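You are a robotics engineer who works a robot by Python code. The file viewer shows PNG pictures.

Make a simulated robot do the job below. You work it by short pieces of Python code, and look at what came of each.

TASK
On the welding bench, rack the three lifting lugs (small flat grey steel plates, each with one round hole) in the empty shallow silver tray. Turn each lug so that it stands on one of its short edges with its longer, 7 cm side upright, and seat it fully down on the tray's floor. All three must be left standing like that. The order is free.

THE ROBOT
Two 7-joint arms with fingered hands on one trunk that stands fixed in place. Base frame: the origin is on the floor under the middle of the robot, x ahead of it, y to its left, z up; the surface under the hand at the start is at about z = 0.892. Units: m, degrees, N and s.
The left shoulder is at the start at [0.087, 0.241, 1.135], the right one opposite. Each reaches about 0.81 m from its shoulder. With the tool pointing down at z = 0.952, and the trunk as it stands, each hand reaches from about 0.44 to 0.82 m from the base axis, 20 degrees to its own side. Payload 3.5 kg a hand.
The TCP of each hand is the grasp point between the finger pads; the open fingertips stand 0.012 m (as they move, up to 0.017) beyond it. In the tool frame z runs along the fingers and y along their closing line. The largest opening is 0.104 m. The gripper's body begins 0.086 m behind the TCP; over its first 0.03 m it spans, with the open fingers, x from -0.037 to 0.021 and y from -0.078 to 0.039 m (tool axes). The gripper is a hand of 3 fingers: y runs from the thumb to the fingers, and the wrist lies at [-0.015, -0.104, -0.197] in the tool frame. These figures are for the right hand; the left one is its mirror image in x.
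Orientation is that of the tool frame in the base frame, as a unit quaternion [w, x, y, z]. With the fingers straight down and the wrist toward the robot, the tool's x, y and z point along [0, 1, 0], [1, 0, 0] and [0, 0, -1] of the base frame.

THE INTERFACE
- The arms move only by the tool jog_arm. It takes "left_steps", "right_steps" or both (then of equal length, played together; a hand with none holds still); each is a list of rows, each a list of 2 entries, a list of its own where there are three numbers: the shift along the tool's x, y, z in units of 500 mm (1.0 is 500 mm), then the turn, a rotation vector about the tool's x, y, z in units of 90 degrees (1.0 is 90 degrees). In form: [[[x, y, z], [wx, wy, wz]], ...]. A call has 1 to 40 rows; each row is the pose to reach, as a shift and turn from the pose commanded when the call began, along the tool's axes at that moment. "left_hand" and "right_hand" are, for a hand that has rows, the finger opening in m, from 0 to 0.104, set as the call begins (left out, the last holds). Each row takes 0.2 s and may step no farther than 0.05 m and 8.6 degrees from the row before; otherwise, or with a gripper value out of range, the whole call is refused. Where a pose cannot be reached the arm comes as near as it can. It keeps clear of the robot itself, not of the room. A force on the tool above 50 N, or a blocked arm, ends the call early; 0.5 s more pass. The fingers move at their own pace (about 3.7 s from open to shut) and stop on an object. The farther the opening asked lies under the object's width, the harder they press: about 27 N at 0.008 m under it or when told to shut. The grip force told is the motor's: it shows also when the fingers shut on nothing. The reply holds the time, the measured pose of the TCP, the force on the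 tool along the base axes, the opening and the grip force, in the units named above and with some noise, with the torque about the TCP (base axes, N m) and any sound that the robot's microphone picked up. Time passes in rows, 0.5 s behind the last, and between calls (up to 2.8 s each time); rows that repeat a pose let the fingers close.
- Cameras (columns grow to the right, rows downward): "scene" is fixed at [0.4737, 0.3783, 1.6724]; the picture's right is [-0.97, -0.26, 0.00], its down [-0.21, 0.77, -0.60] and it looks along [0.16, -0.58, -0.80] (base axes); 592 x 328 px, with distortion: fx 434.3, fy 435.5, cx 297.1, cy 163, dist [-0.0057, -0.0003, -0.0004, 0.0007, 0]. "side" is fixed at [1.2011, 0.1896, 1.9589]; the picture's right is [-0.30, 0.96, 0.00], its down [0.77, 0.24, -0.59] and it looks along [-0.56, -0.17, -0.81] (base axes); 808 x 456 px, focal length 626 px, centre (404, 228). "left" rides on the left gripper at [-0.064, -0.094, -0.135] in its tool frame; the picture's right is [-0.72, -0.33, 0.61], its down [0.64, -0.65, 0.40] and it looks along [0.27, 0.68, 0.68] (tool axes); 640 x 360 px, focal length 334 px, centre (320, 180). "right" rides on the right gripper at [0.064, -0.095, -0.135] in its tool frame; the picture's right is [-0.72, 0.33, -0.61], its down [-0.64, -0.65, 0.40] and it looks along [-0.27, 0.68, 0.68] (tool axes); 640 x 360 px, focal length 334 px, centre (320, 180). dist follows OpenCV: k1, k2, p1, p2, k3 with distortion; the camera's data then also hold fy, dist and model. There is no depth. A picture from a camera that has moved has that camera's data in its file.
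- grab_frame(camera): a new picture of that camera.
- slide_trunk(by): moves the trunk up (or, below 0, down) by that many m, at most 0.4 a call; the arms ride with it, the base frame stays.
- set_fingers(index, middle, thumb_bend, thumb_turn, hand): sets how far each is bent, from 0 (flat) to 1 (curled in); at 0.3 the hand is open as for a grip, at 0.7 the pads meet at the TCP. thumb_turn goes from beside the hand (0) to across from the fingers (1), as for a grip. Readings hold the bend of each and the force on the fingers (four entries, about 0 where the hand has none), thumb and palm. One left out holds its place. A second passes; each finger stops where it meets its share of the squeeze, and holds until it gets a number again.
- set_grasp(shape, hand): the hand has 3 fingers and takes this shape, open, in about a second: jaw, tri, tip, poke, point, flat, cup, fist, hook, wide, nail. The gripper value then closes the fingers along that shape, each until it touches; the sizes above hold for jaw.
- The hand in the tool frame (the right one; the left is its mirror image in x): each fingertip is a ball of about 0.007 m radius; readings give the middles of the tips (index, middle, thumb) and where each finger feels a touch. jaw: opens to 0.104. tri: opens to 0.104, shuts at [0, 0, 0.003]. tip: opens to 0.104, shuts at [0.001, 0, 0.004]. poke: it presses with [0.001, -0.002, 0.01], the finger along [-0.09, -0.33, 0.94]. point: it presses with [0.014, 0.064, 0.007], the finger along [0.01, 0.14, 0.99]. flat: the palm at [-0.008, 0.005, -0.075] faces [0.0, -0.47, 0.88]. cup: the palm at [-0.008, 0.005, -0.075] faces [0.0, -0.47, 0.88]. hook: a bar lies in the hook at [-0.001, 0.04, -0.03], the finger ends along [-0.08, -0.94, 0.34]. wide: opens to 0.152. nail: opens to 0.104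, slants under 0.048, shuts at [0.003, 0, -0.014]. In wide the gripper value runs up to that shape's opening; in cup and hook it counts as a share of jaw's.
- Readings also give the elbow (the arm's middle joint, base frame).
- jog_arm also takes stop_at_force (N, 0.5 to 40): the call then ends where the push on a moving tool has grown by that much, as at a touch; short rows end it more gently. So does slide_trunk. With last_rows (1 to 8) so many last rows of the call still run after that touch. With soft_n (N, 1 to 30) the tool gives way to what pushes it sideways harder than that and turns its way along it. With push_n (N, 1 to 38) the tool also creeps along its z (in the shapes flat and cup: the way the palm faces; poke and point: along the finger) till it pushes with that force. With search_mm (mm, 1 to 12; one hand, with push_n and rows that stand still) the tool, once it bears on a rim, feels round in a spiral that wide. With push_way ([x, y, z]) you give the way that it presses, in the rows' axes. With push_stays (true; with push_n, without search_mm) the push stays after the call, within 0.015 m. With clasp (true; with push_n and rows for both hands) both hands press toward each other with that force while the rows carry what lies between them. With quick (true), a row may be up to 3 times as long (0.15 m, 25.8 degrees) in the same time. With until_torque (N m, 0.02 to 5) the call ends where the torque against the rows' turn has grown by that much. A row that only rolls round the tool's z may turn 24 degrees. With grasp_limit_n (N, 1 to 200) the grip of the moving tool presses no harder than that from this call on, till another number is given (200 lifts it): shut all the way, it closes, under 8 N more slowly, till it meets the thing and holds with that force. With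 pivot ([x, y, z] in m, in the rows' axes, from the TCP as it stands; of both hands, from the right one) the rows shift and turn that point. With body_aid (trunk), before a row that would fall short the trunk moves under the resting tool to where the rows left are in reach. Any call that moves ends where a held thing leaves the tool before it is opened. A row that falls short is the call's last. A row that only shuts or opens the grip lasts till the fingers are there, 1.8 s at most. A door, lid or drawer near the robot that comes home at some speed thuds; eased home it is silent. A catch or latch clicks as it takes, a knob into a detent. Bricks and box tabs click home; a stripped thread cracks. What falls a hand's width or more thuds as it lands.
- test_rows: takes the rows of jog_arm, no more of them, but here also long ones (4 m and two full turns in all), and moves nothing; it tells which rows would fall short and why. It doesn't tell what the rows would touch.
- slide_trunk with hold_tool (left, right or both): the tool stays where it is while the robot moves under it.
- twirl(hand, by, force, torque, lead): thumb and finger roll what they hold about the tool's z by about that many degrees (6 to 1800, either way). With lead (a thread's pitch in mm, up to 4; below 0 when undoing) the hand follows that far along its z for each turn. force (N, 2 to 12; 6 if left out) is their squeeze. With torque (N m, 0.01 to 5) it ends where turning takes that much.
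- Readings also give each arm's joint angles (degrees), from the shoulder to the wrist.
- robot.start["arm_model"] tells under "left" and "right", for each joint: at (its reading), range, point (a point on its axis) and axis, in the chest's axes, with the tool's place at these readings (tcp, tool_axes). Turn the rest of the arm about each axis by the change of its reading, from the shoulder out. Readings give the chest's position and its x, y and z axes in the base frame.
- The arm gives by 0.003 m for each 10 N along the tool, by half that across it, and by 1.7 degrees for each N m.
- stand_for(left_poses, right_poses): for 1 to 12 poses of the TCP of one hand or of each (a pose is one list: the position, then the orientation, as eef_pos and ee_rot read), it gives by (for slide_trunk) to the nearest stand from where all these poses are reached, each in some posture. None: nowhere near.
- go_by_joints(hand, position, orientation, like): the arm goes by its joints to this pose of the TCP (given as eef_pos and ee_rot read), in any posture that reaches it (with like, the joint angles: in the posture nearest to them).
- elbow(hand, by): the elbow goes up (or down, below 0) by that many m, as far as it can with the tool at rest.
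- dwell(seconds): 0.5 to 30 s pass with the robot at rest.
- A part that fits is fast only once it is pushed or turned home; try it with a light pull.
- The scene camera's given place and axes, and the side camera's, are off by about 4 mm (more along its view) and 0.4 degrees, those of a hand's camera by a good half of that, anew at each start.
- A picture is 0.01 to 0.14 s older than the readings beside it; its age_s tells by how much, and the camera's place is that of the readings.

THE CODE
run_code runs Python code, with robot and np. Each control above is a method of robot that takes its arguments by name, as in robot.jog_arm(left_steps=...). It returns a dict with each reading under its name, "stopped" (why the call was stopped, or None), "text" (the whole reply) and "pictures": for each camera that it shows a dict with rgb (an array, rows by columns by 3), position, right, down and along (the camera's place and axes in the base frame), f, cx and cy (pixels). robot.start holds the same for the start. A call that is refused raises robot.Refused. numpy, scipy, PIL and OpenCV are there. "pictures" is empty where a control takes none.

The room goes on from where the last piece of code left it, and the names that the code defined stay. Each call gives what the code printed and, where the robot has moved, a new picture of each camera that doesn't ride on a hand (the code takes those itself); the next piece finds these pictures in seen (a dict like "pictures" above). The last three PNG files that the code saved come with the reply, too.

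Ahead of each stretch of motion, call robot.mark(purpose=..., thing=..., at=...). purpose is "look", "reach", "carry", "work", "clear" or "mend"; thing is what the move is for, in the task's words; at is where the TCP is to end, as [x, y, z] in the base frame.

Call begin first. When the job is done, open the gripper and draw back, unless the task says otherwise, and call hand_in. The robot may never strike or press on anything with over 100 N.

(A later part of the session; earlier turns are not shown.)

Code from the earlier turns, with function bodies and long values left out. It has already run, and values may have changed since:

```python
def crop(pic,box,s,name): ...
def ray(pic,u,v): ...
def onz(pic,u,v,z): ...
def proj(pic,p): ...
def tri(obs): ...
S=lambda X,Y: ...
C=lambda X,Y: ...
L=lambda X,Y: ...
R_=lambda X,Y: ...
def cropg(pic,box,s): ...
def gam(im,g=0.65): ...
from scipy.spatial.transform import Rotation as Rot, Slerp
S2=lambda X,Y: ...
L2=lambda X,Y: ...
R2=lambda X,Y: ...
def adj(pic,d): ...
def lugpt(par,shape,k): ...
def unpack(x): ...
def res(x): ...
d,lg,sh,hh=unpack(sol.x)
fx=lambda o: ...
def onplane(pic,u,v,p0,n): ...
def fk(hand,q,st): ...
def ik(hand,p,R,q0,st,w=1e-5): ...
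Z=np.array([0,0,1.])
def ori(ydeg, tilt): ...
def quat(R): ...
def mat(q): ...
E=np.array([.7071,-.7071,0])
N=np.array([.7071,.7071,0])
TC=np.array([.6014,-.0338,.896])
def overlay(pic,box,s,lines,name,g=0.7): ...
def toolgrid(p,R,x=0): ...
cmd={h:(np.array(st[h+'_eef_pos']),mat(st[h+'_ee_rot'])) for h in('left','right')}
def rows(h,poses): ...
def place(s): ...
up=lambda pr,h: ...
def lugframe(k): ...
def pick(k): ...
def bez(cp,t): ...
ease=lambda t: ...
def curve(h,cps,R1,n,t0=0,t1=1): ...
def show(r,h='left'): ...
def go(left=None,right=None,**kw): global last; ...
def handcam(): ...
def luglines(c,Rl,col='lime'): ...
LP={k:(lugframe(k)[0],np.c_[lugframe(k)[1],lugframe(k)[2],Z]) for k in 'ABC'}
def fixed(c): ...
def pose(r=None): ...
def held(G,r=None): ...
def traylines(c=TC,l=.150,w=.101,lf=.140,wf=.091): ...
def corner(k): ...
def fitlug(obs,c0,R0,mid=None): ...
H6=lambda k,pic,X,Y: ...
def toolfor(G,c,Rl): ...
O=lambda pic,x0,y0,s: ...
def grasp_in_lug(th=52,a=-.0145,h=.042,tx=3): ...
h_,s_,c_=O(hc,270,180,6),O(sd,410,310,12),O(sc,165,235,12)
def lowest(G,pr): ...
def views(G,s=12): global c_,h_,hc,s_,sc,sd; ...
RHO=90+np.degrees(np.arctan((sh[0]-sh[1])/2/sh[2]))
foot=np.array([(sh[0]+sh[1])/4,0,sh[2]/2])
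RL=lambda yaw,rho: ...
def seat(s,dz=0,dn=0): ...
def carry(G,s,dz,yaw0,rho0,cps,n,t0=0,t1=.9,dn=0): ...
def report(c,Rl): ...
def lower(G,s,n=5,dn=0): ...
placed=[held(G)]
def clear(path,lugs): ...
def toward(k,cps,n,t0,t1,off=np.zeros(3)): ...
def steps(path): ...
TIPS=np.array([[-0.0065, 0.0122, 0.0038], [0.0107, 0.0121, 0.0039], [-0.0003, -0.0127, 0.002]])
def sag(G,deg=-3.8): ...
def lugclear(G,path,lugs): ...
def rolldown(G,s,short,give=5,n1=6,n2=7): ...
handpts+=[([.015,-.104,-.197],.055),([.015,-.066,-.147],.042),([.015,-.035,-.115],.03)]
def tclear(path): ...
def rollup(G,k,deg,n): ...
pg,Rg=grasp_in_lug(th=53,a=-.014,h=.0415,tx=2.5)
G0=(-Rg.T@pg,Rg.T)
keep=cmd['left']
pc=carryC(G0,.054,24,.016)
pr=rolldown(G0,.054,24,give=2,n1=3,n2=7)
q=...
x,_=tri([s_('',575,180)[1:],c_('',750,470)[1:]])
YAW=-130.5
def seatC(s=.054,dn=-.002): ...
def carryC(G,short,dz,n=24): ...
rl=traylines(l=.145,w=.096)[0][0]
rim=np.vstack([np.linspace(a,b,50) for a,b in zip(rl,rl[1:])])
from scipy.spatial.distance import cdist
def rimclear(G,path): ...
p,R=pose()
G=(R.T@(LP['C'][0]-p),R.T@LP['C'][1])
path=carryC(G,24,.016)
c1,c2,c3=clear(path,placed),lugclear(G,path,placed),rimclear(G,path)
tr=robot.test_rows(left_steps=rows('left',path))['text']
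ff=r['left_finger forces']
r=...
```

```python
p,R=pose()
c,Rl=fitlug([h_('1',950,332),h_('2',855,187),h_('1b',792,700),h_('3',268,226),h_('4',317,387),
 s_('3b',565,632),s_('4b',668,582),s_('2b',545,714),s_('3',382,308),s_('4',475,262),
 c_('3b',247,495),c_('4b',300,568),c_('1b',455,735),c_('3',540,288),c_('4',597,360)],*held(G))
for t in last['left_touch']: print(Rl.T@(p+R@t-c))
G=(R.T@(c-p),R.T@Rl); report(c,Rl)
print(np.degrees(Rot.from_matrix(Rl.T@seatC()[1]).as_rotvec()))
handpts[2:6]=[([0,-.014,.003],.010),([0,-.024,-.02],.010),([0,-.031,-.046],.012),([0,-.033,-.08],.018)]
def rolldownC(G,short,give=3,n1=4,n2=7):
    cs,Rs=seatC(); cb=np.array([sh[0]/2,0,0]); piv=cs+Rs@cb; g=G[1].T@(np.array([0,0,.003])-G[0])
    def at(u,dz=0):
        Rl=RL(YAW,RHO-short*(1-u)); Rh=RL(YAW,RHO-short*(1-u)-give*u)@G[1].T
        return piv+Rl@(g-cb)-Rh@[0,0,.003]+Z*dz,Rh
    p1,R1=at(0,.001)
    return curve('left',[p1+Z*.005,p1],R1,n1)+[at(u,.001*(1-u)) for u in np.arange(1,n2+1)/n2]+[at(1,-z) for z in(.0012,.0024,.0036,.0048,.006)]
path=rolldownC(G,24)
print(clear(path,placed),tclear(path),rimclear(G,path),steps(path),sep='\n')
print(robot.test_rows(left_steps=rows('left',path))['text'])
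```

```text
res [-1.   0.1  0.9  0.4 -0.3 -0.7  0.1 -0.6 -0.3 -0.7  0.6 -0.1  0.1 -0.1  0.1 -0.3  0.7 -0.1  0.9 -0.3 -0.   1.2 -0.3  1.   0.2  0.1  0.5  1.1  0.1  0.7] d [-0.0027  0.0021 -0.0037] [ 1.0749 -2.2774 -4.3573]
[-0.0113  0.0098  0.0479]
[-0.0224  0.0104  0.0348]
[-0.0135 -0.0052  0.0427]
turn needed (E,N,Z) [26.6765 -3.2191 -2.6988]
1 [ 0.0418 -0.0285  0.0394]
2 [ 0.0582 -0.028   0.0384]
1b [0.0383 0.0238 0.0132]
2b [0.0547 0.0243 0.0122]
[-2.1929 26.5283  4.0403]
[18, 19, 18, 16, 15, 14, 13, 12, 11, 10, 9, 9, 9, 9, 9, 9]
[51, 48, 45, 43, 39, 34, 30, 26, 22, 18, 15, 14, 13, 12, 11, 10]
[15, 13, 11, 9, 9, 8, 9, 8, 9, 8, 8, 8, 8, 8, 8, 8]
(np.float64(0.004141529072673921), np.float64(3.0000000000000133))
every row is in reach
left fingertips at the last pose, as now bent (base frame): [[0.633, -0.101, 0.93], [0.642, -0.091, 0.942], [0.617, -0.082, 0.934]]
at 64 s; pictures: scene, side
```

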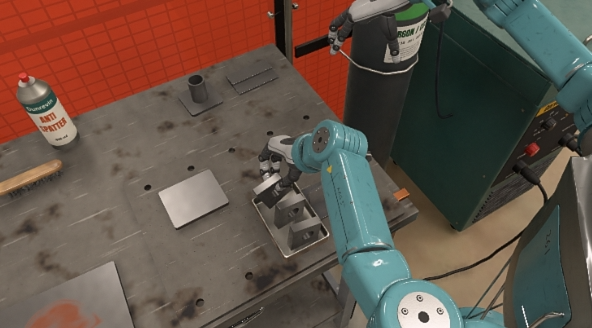

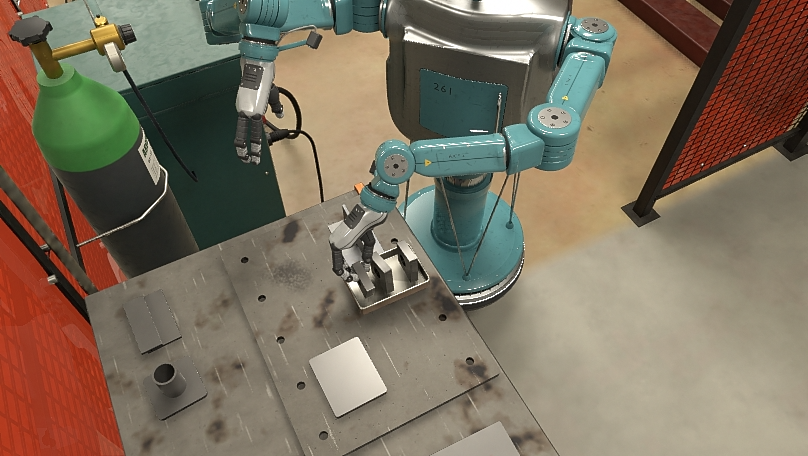

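```python
def seatC(s=.052,dn=-.002):
    Rl=RL(YAW,RHO); return TC+E*s+N*dn+Z*.0005-Rl@foot,Rl
path=rolldownC(G,26)
robot.mark(purpose='carry',thing='third lifting lug',at=list(path[-6][0]))
r=go(path,stop_at_force=6); print(r.get('left_touch'),path[-6][0])
G=sag(G,3); views(G); report(*held(G))
```

```text
t 67.1 stopped stopped in row 15 (left hand): the force on the tool changed by as much as was asked; the commanded pose now lies on the row's line, as far along as the tool got
  eef_pos [0.6259, -0.0916, 0.9432]
  ft_force [1.6, 0.2, 0.4]
  ft_torque [0.01, 0.0, 0.0]
  finger_gap 0.0091
  gripper_force 26.6
  finger forces [15.5, 9.6, 0.0, 0.0, 24.6, 0.0]
  fingertips [[-0.0064, 0.0111, 0.0043], [0.0108, 0.0126, 0.004], [-0.0003, -0.0138, 0.0021]]
  joint angles [94.8, -9.0, -92.5, 71.1, 26.2, -78.5, 34.4]
  err [0. 0. 0.] [0. 0. 0.] chest [0.0661, 0.0002, 1.141]
[[-0.0068, 0.0063, 0.0031], [0.0108, 0.0075, 0.0037], [-0.0002, -0.0087, 0.0028]] [ 0.6258 -0.0899  0.9423]
turn needed (E,N,Z) [ 0.1079 -0.044  -4.5329]
1 [ 0.0474 -0.0331  0.0014]
2 [ 0.0638 -0.0318  0.0014]
1b [0.0427 0.0253 0.0013]
2b [0.0591 0.0266 0.0013]
at 67 s; pictures: scene, side, a.png, b.png, c.png
```

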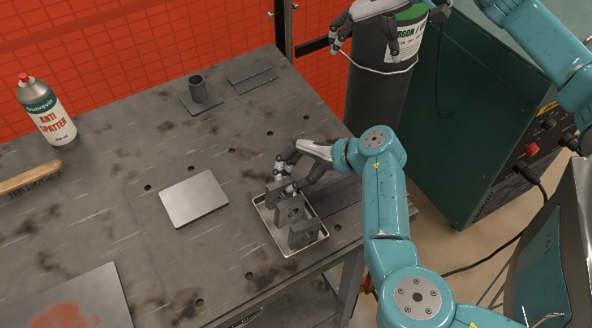

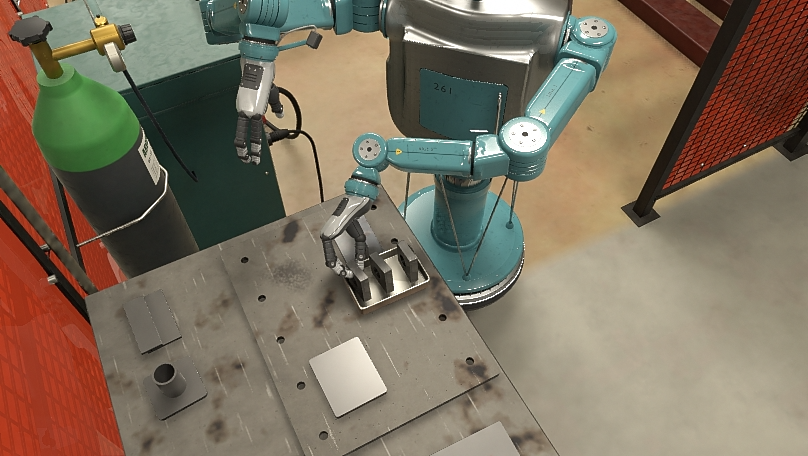

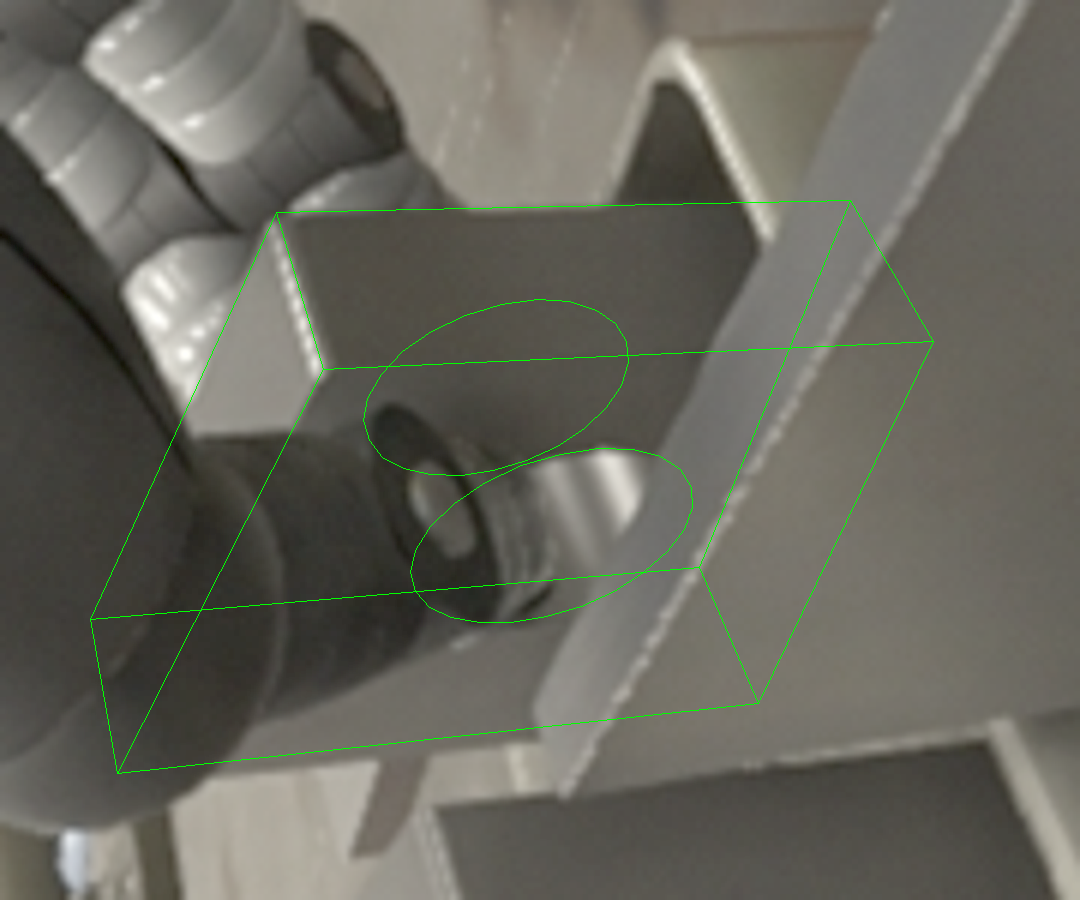

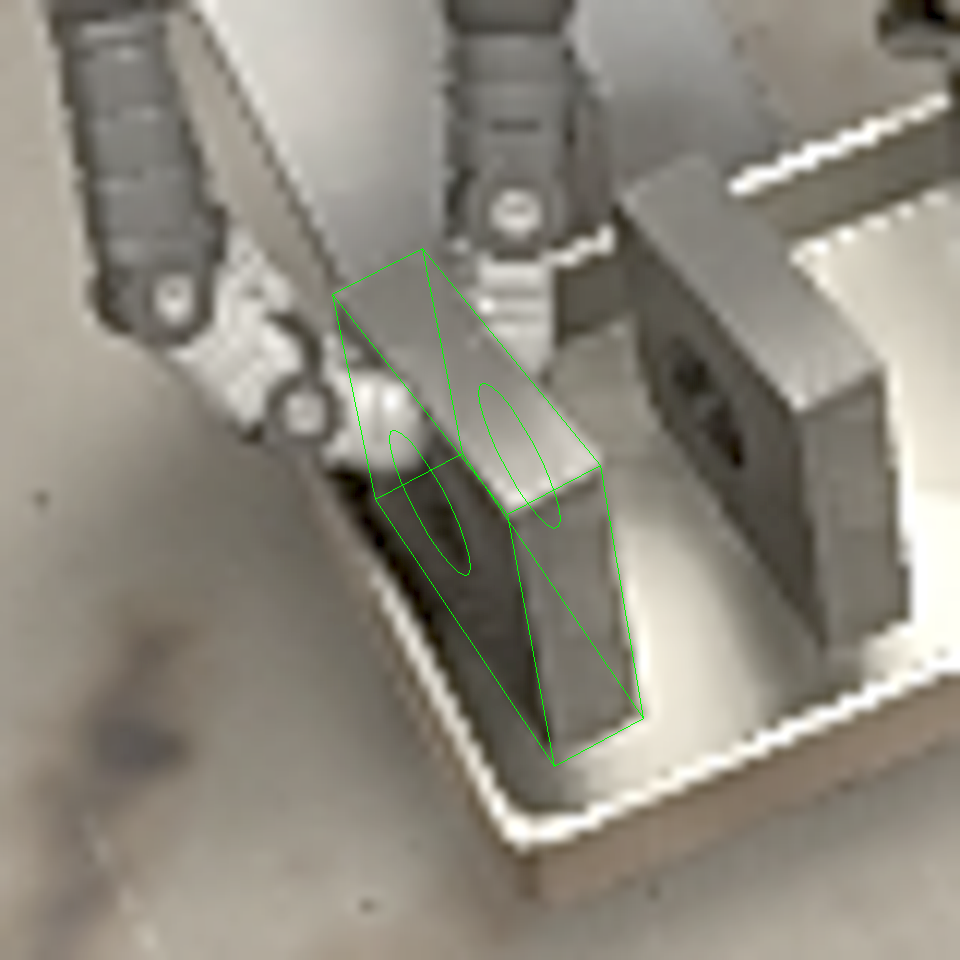

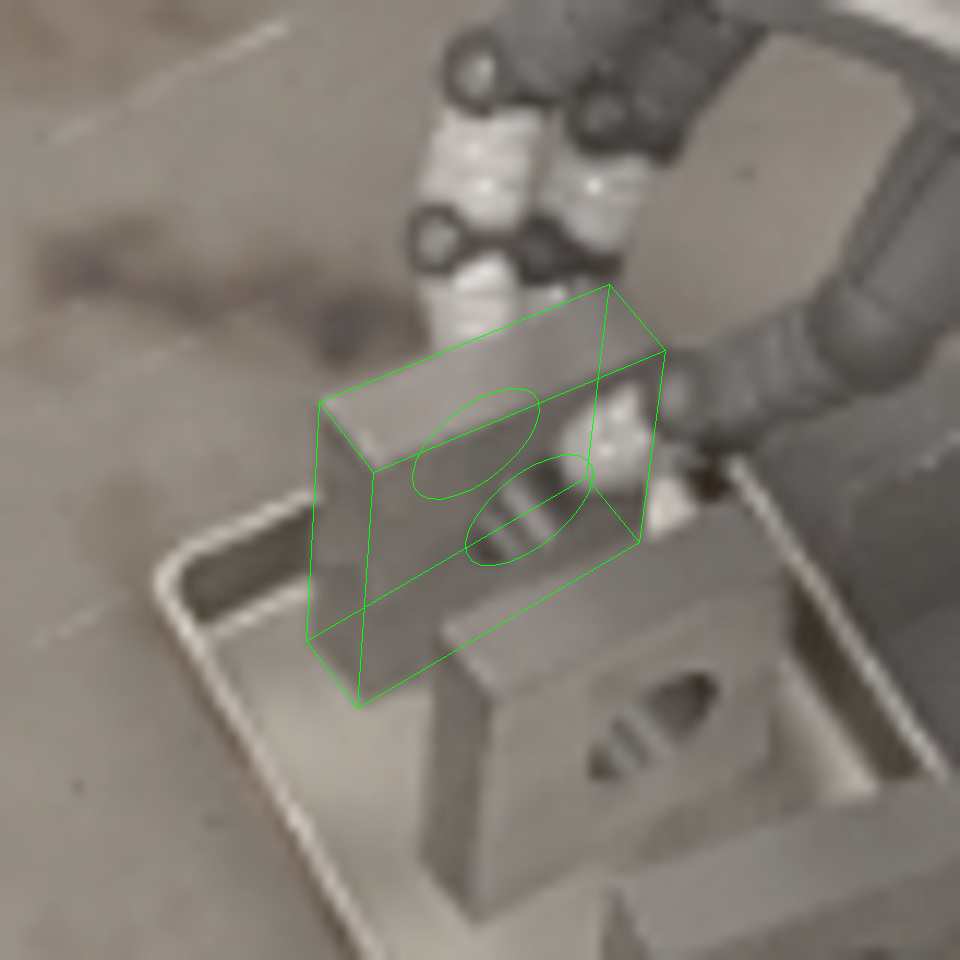

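```python
placed.append(held(G))
p,R=cmd['left']; ec=RL(YAW,0)[:,0]
pf=np.array([.575,-.06,1.08])
robot.mark(purpose='clear',thing='third lifting lug',at=list(pf))
r=go([(p,R)]*3,left_hand=.027)
if r['left_finger_gap']>.023 and max(r['left_finger forces'])<.5:
    r=go(curve('left',[p+Z*.055+ec*.015],R,5))
    if not r['stopped']: r=go(curve('left',[cmd['left'][0]+Z*.05,pf],R,8),left_hand=.08)
sd=fixed('side'); sc=fixed('scene')
ls=sum([luglines(*x) for x in placed],[])+traylines()[:1]
overlay(sd,(330,215,440,325),10,[],'a.png',.7)
overlay(sc,(235,160,345,270),10,[],'b.png',.6)
overlay(sd,(330,215,440,325),10,ls,'c.png',.7)
```

```text
t 68.6 stopped None
  eef_pos [0.6265, -0.091, 0.9424]
  ft_force [0.2, -1.2, 0.2]
  ft_torque [-0.02, 0.01, 0.0]
  finger_gap 0.0272
  gripper_force 0.0
  finger forces [0.0, 0.1, 0.0, 0.0, 0.4, 0.0]
  fingertips [[-0.0059, 0.0204, 0.0043], [0.0103, 0.0195, 0.0042], [0.0004, -0.0223, 0.0031]]
  joint angles [94.8, -9.0, -92.4, 70.8, 26.3, -78.3, 34.4]
  err [ 0.0006  0.0006 -0.0008] [0. 0. 0.] chest [0.0662, 0.0002, 1.141]
t 70.1 stopped None
  eef_pos [0.6151, -0.101, 0.9969]
  ft_force [0.2, 0.7, 0.1]
  ft_torque [0.02, 0.02, -0.02]
  finger_gap 0.0283
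  gripper_force 0.0
  finger forces [0.1, 0.1, 0.0, 0.0, 0.1, 0.1]
  fingertips [[-0.0059, 0.0204, 0.0043], [0.0103, 0.0195, 0.0042], [0.0004, -0.0223, 0.0031]]
  joint angles [99.4, -10.6, -87.6, 71.9, 29.9, -83.1, 30.8]
  err [-0.0011  0.002  -0.0013] [-0. -0. -0.] chest [0.0662, 0.0002, 1.1409]
t 72.1 stopped None
  eef_pos [0.5739, -0.0579, 1.078]
  ft_force [0.2, -0.7, -0.7]
  ft_torque [-0.01, 0.04, 0.02]
  finger_gap 0.0792
  gripper_force 0.1
  finger forces [0.0, 0.1, 0.0, 0.0, 0.1, 0.0]
  fingertips [[-0.0059, 0.0469, 0.0038], [0.0111, 0.0473, 0.0039], [0.0008, -0.0475, 0.0036]]
  joint angles [113.8, -0.9, -87.6, 89.9, 44.3, -90.7, 35.5]
  err [-0.0011  0.0021 -0.002 ] [ 0.09 -0.08 -0.11] chest [0.067, -0.0006, 1.1381]
at 72 s; pictures: scene, side, a.png, b.png, c.png
```

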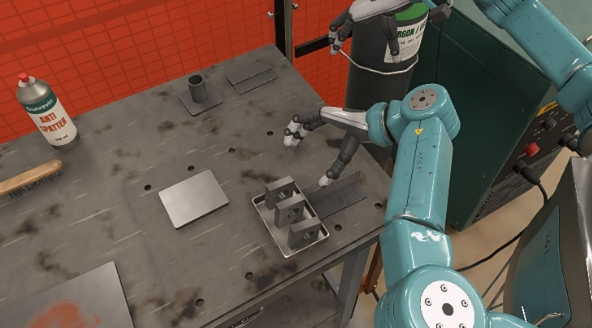

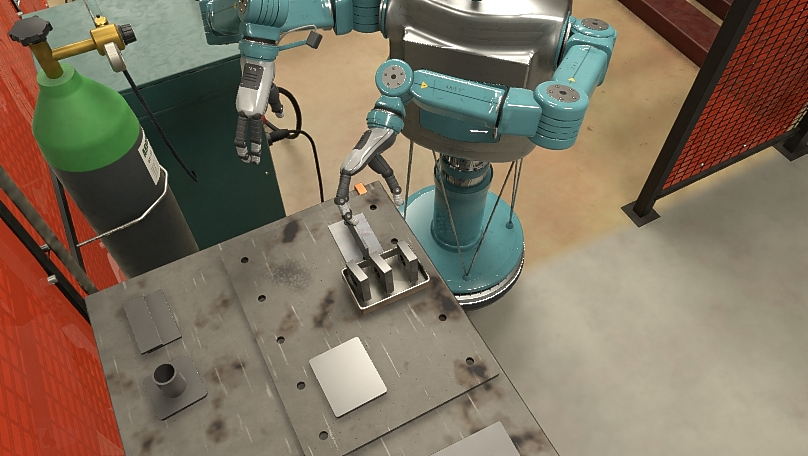

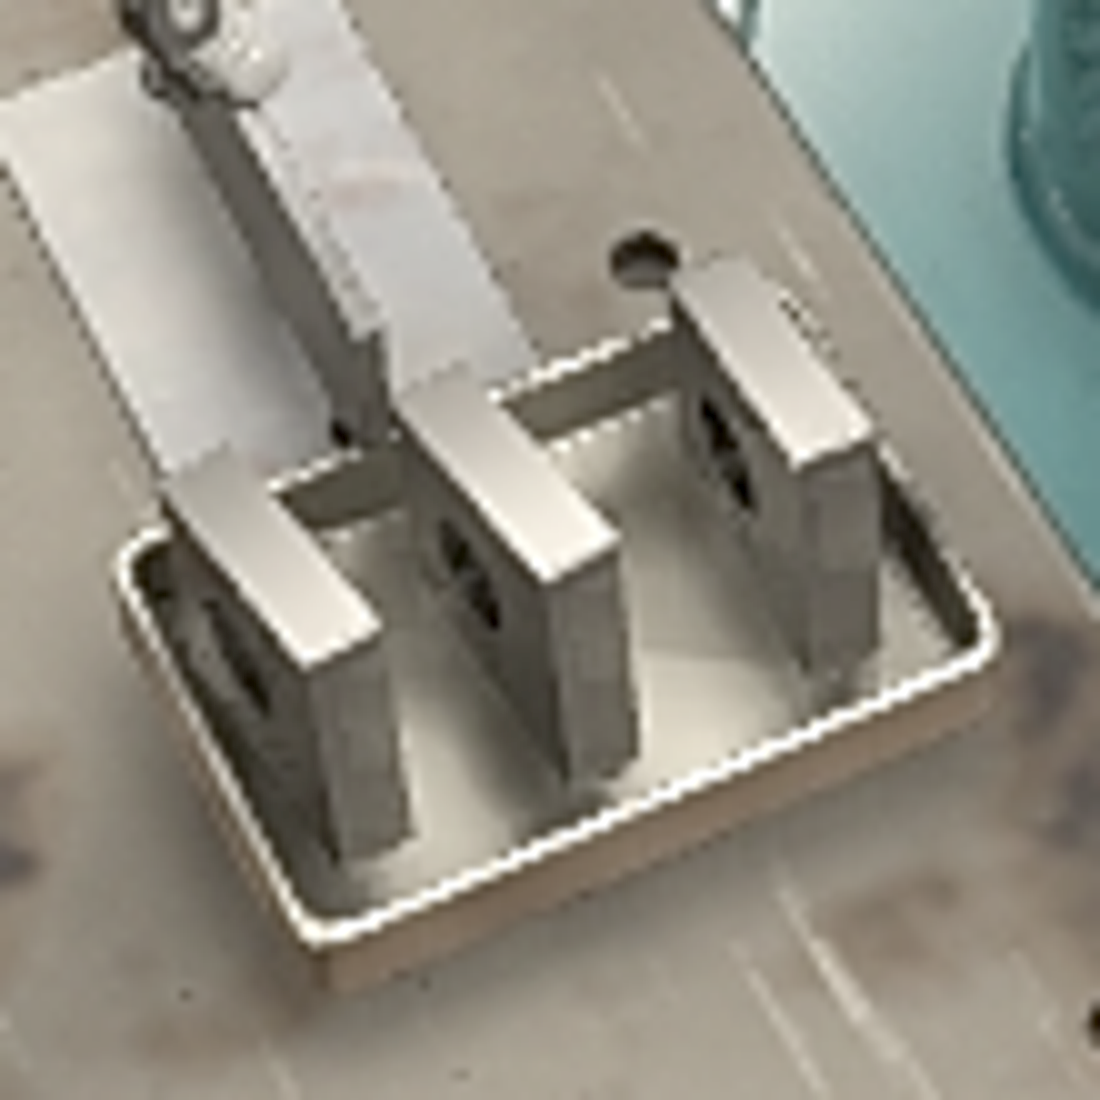

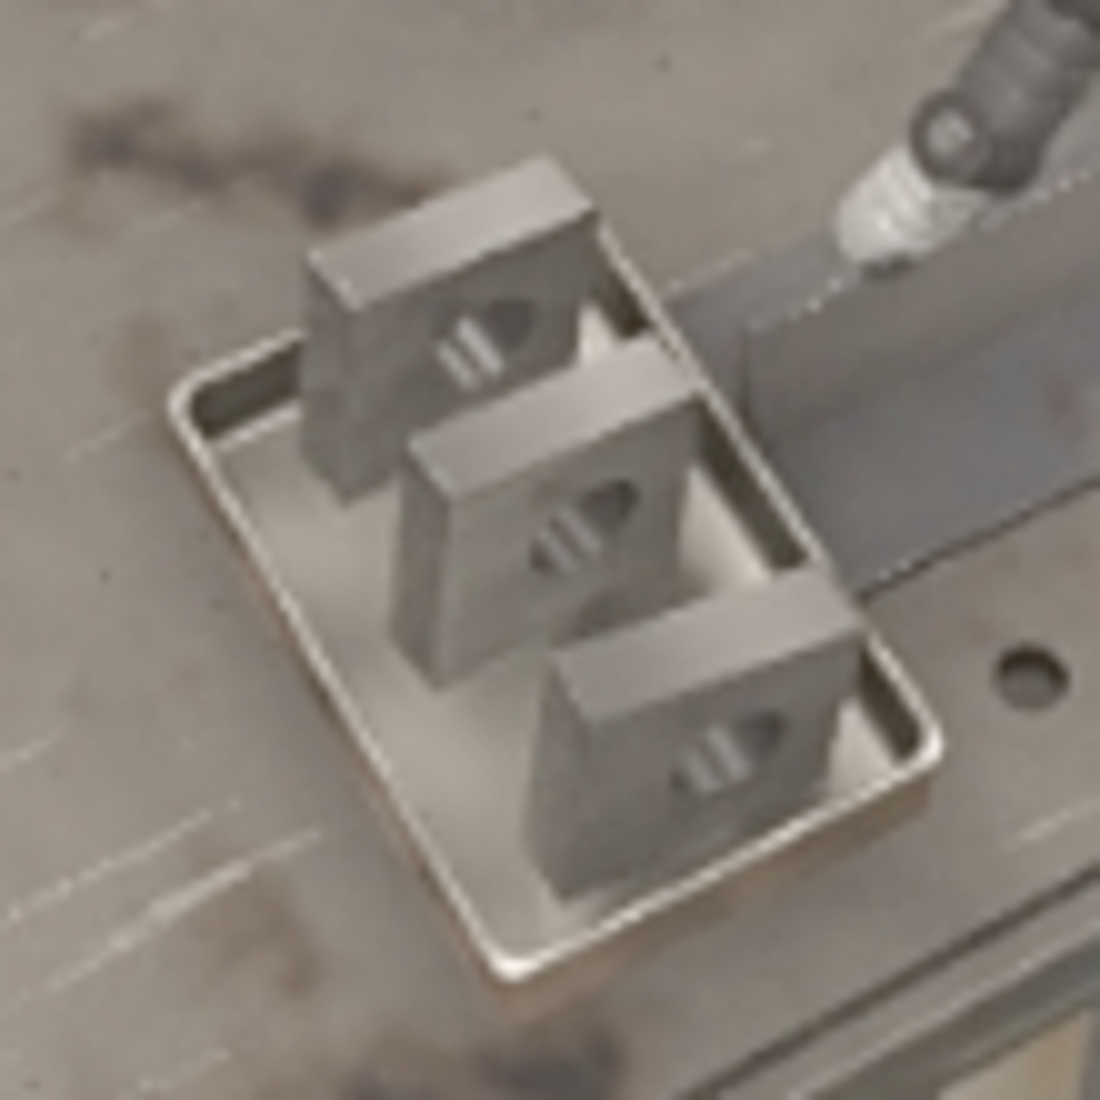

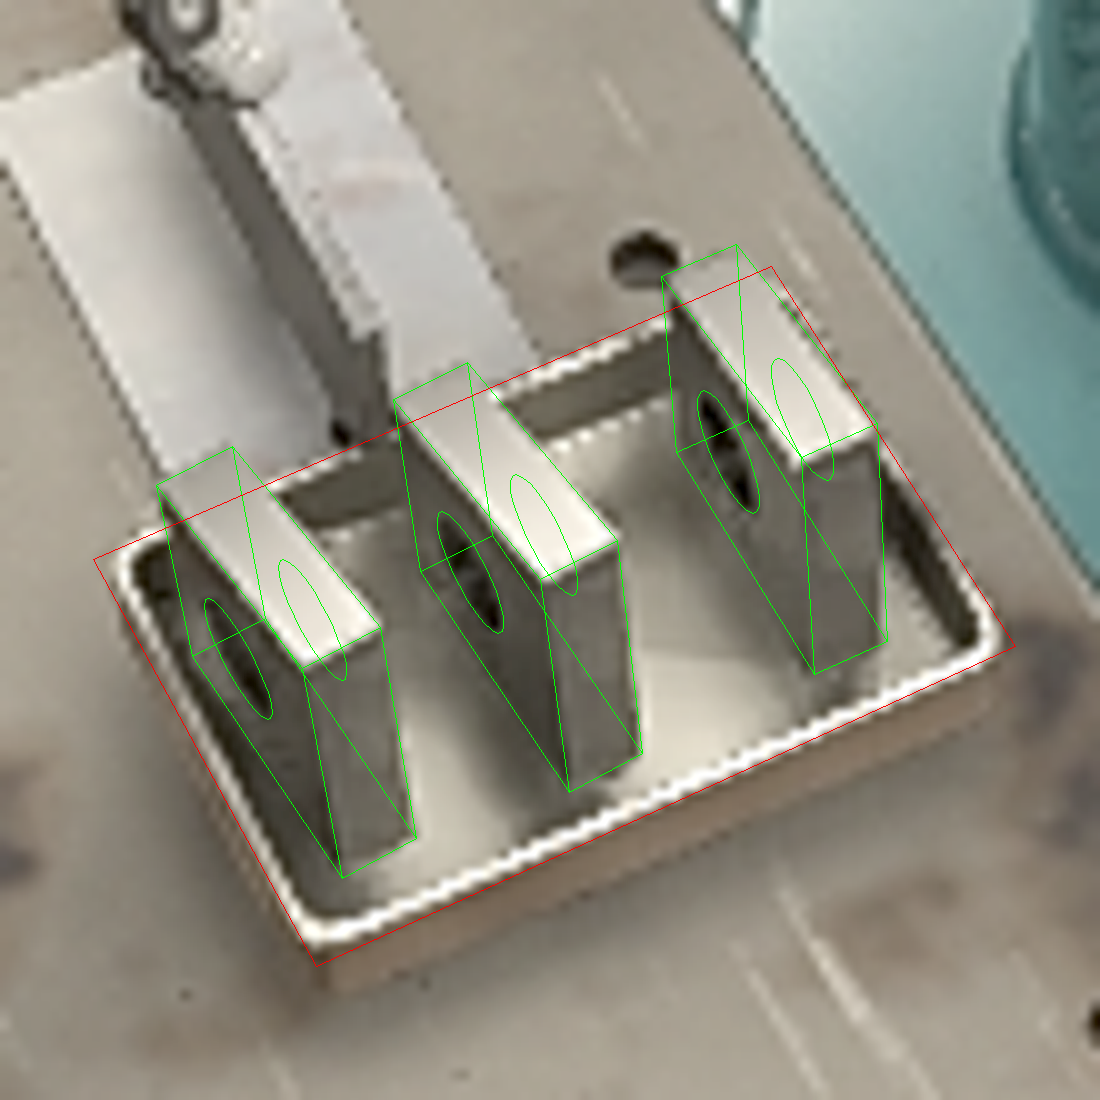

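```python
s_,c_=O(sd,330,215,10),O(sc,235,160,10)
for nm,o in {'1st':[((798,470),(548,657)),((878,432),(588,722)),((750,255),(868,622)),((880,648),(562,900))],
 '2nd':[((547,587),(407,440)),((622,540),(452,502)),((470,362),(705,392)),((642,756),(436,692))],
 '3rd':[((306,672),(305,253)),((385,630),(352,312)),((232,442),(598,208)),((416,832),(342,506))]}.items():
    print(nm,[np.round(1000*np.array([E,N,Z])@(tri([s_('',*a)[1:],c_('',*b)[1:]])[0]-TC),1) for a,b in o])
```

```text
1st [array([-41.2,  22.4,  68.7]), array([-57.7,  23.4,  71.4]), array([-59.9, -34.8,  56.1]), array([-56.6,  29.2,   2.2])]
2nd [array([12.3, 23. , 68.8]), array([-4.4, 22. , 70.4]), array([ -0.6, -35.7,  56.7]), array([-4.2, 28.4,  0.9])]
3rd [array([59.8, 19.6, 69.2]), array([43. , 18.1, 69.2]), array([ 47.7, -39.9,  56.6]), array([42.4, 24.5,  2.6])]
at 72 s; pictures: none, as the robot has not moved
```

Request:
hand_in()

```text
Handed in.
```

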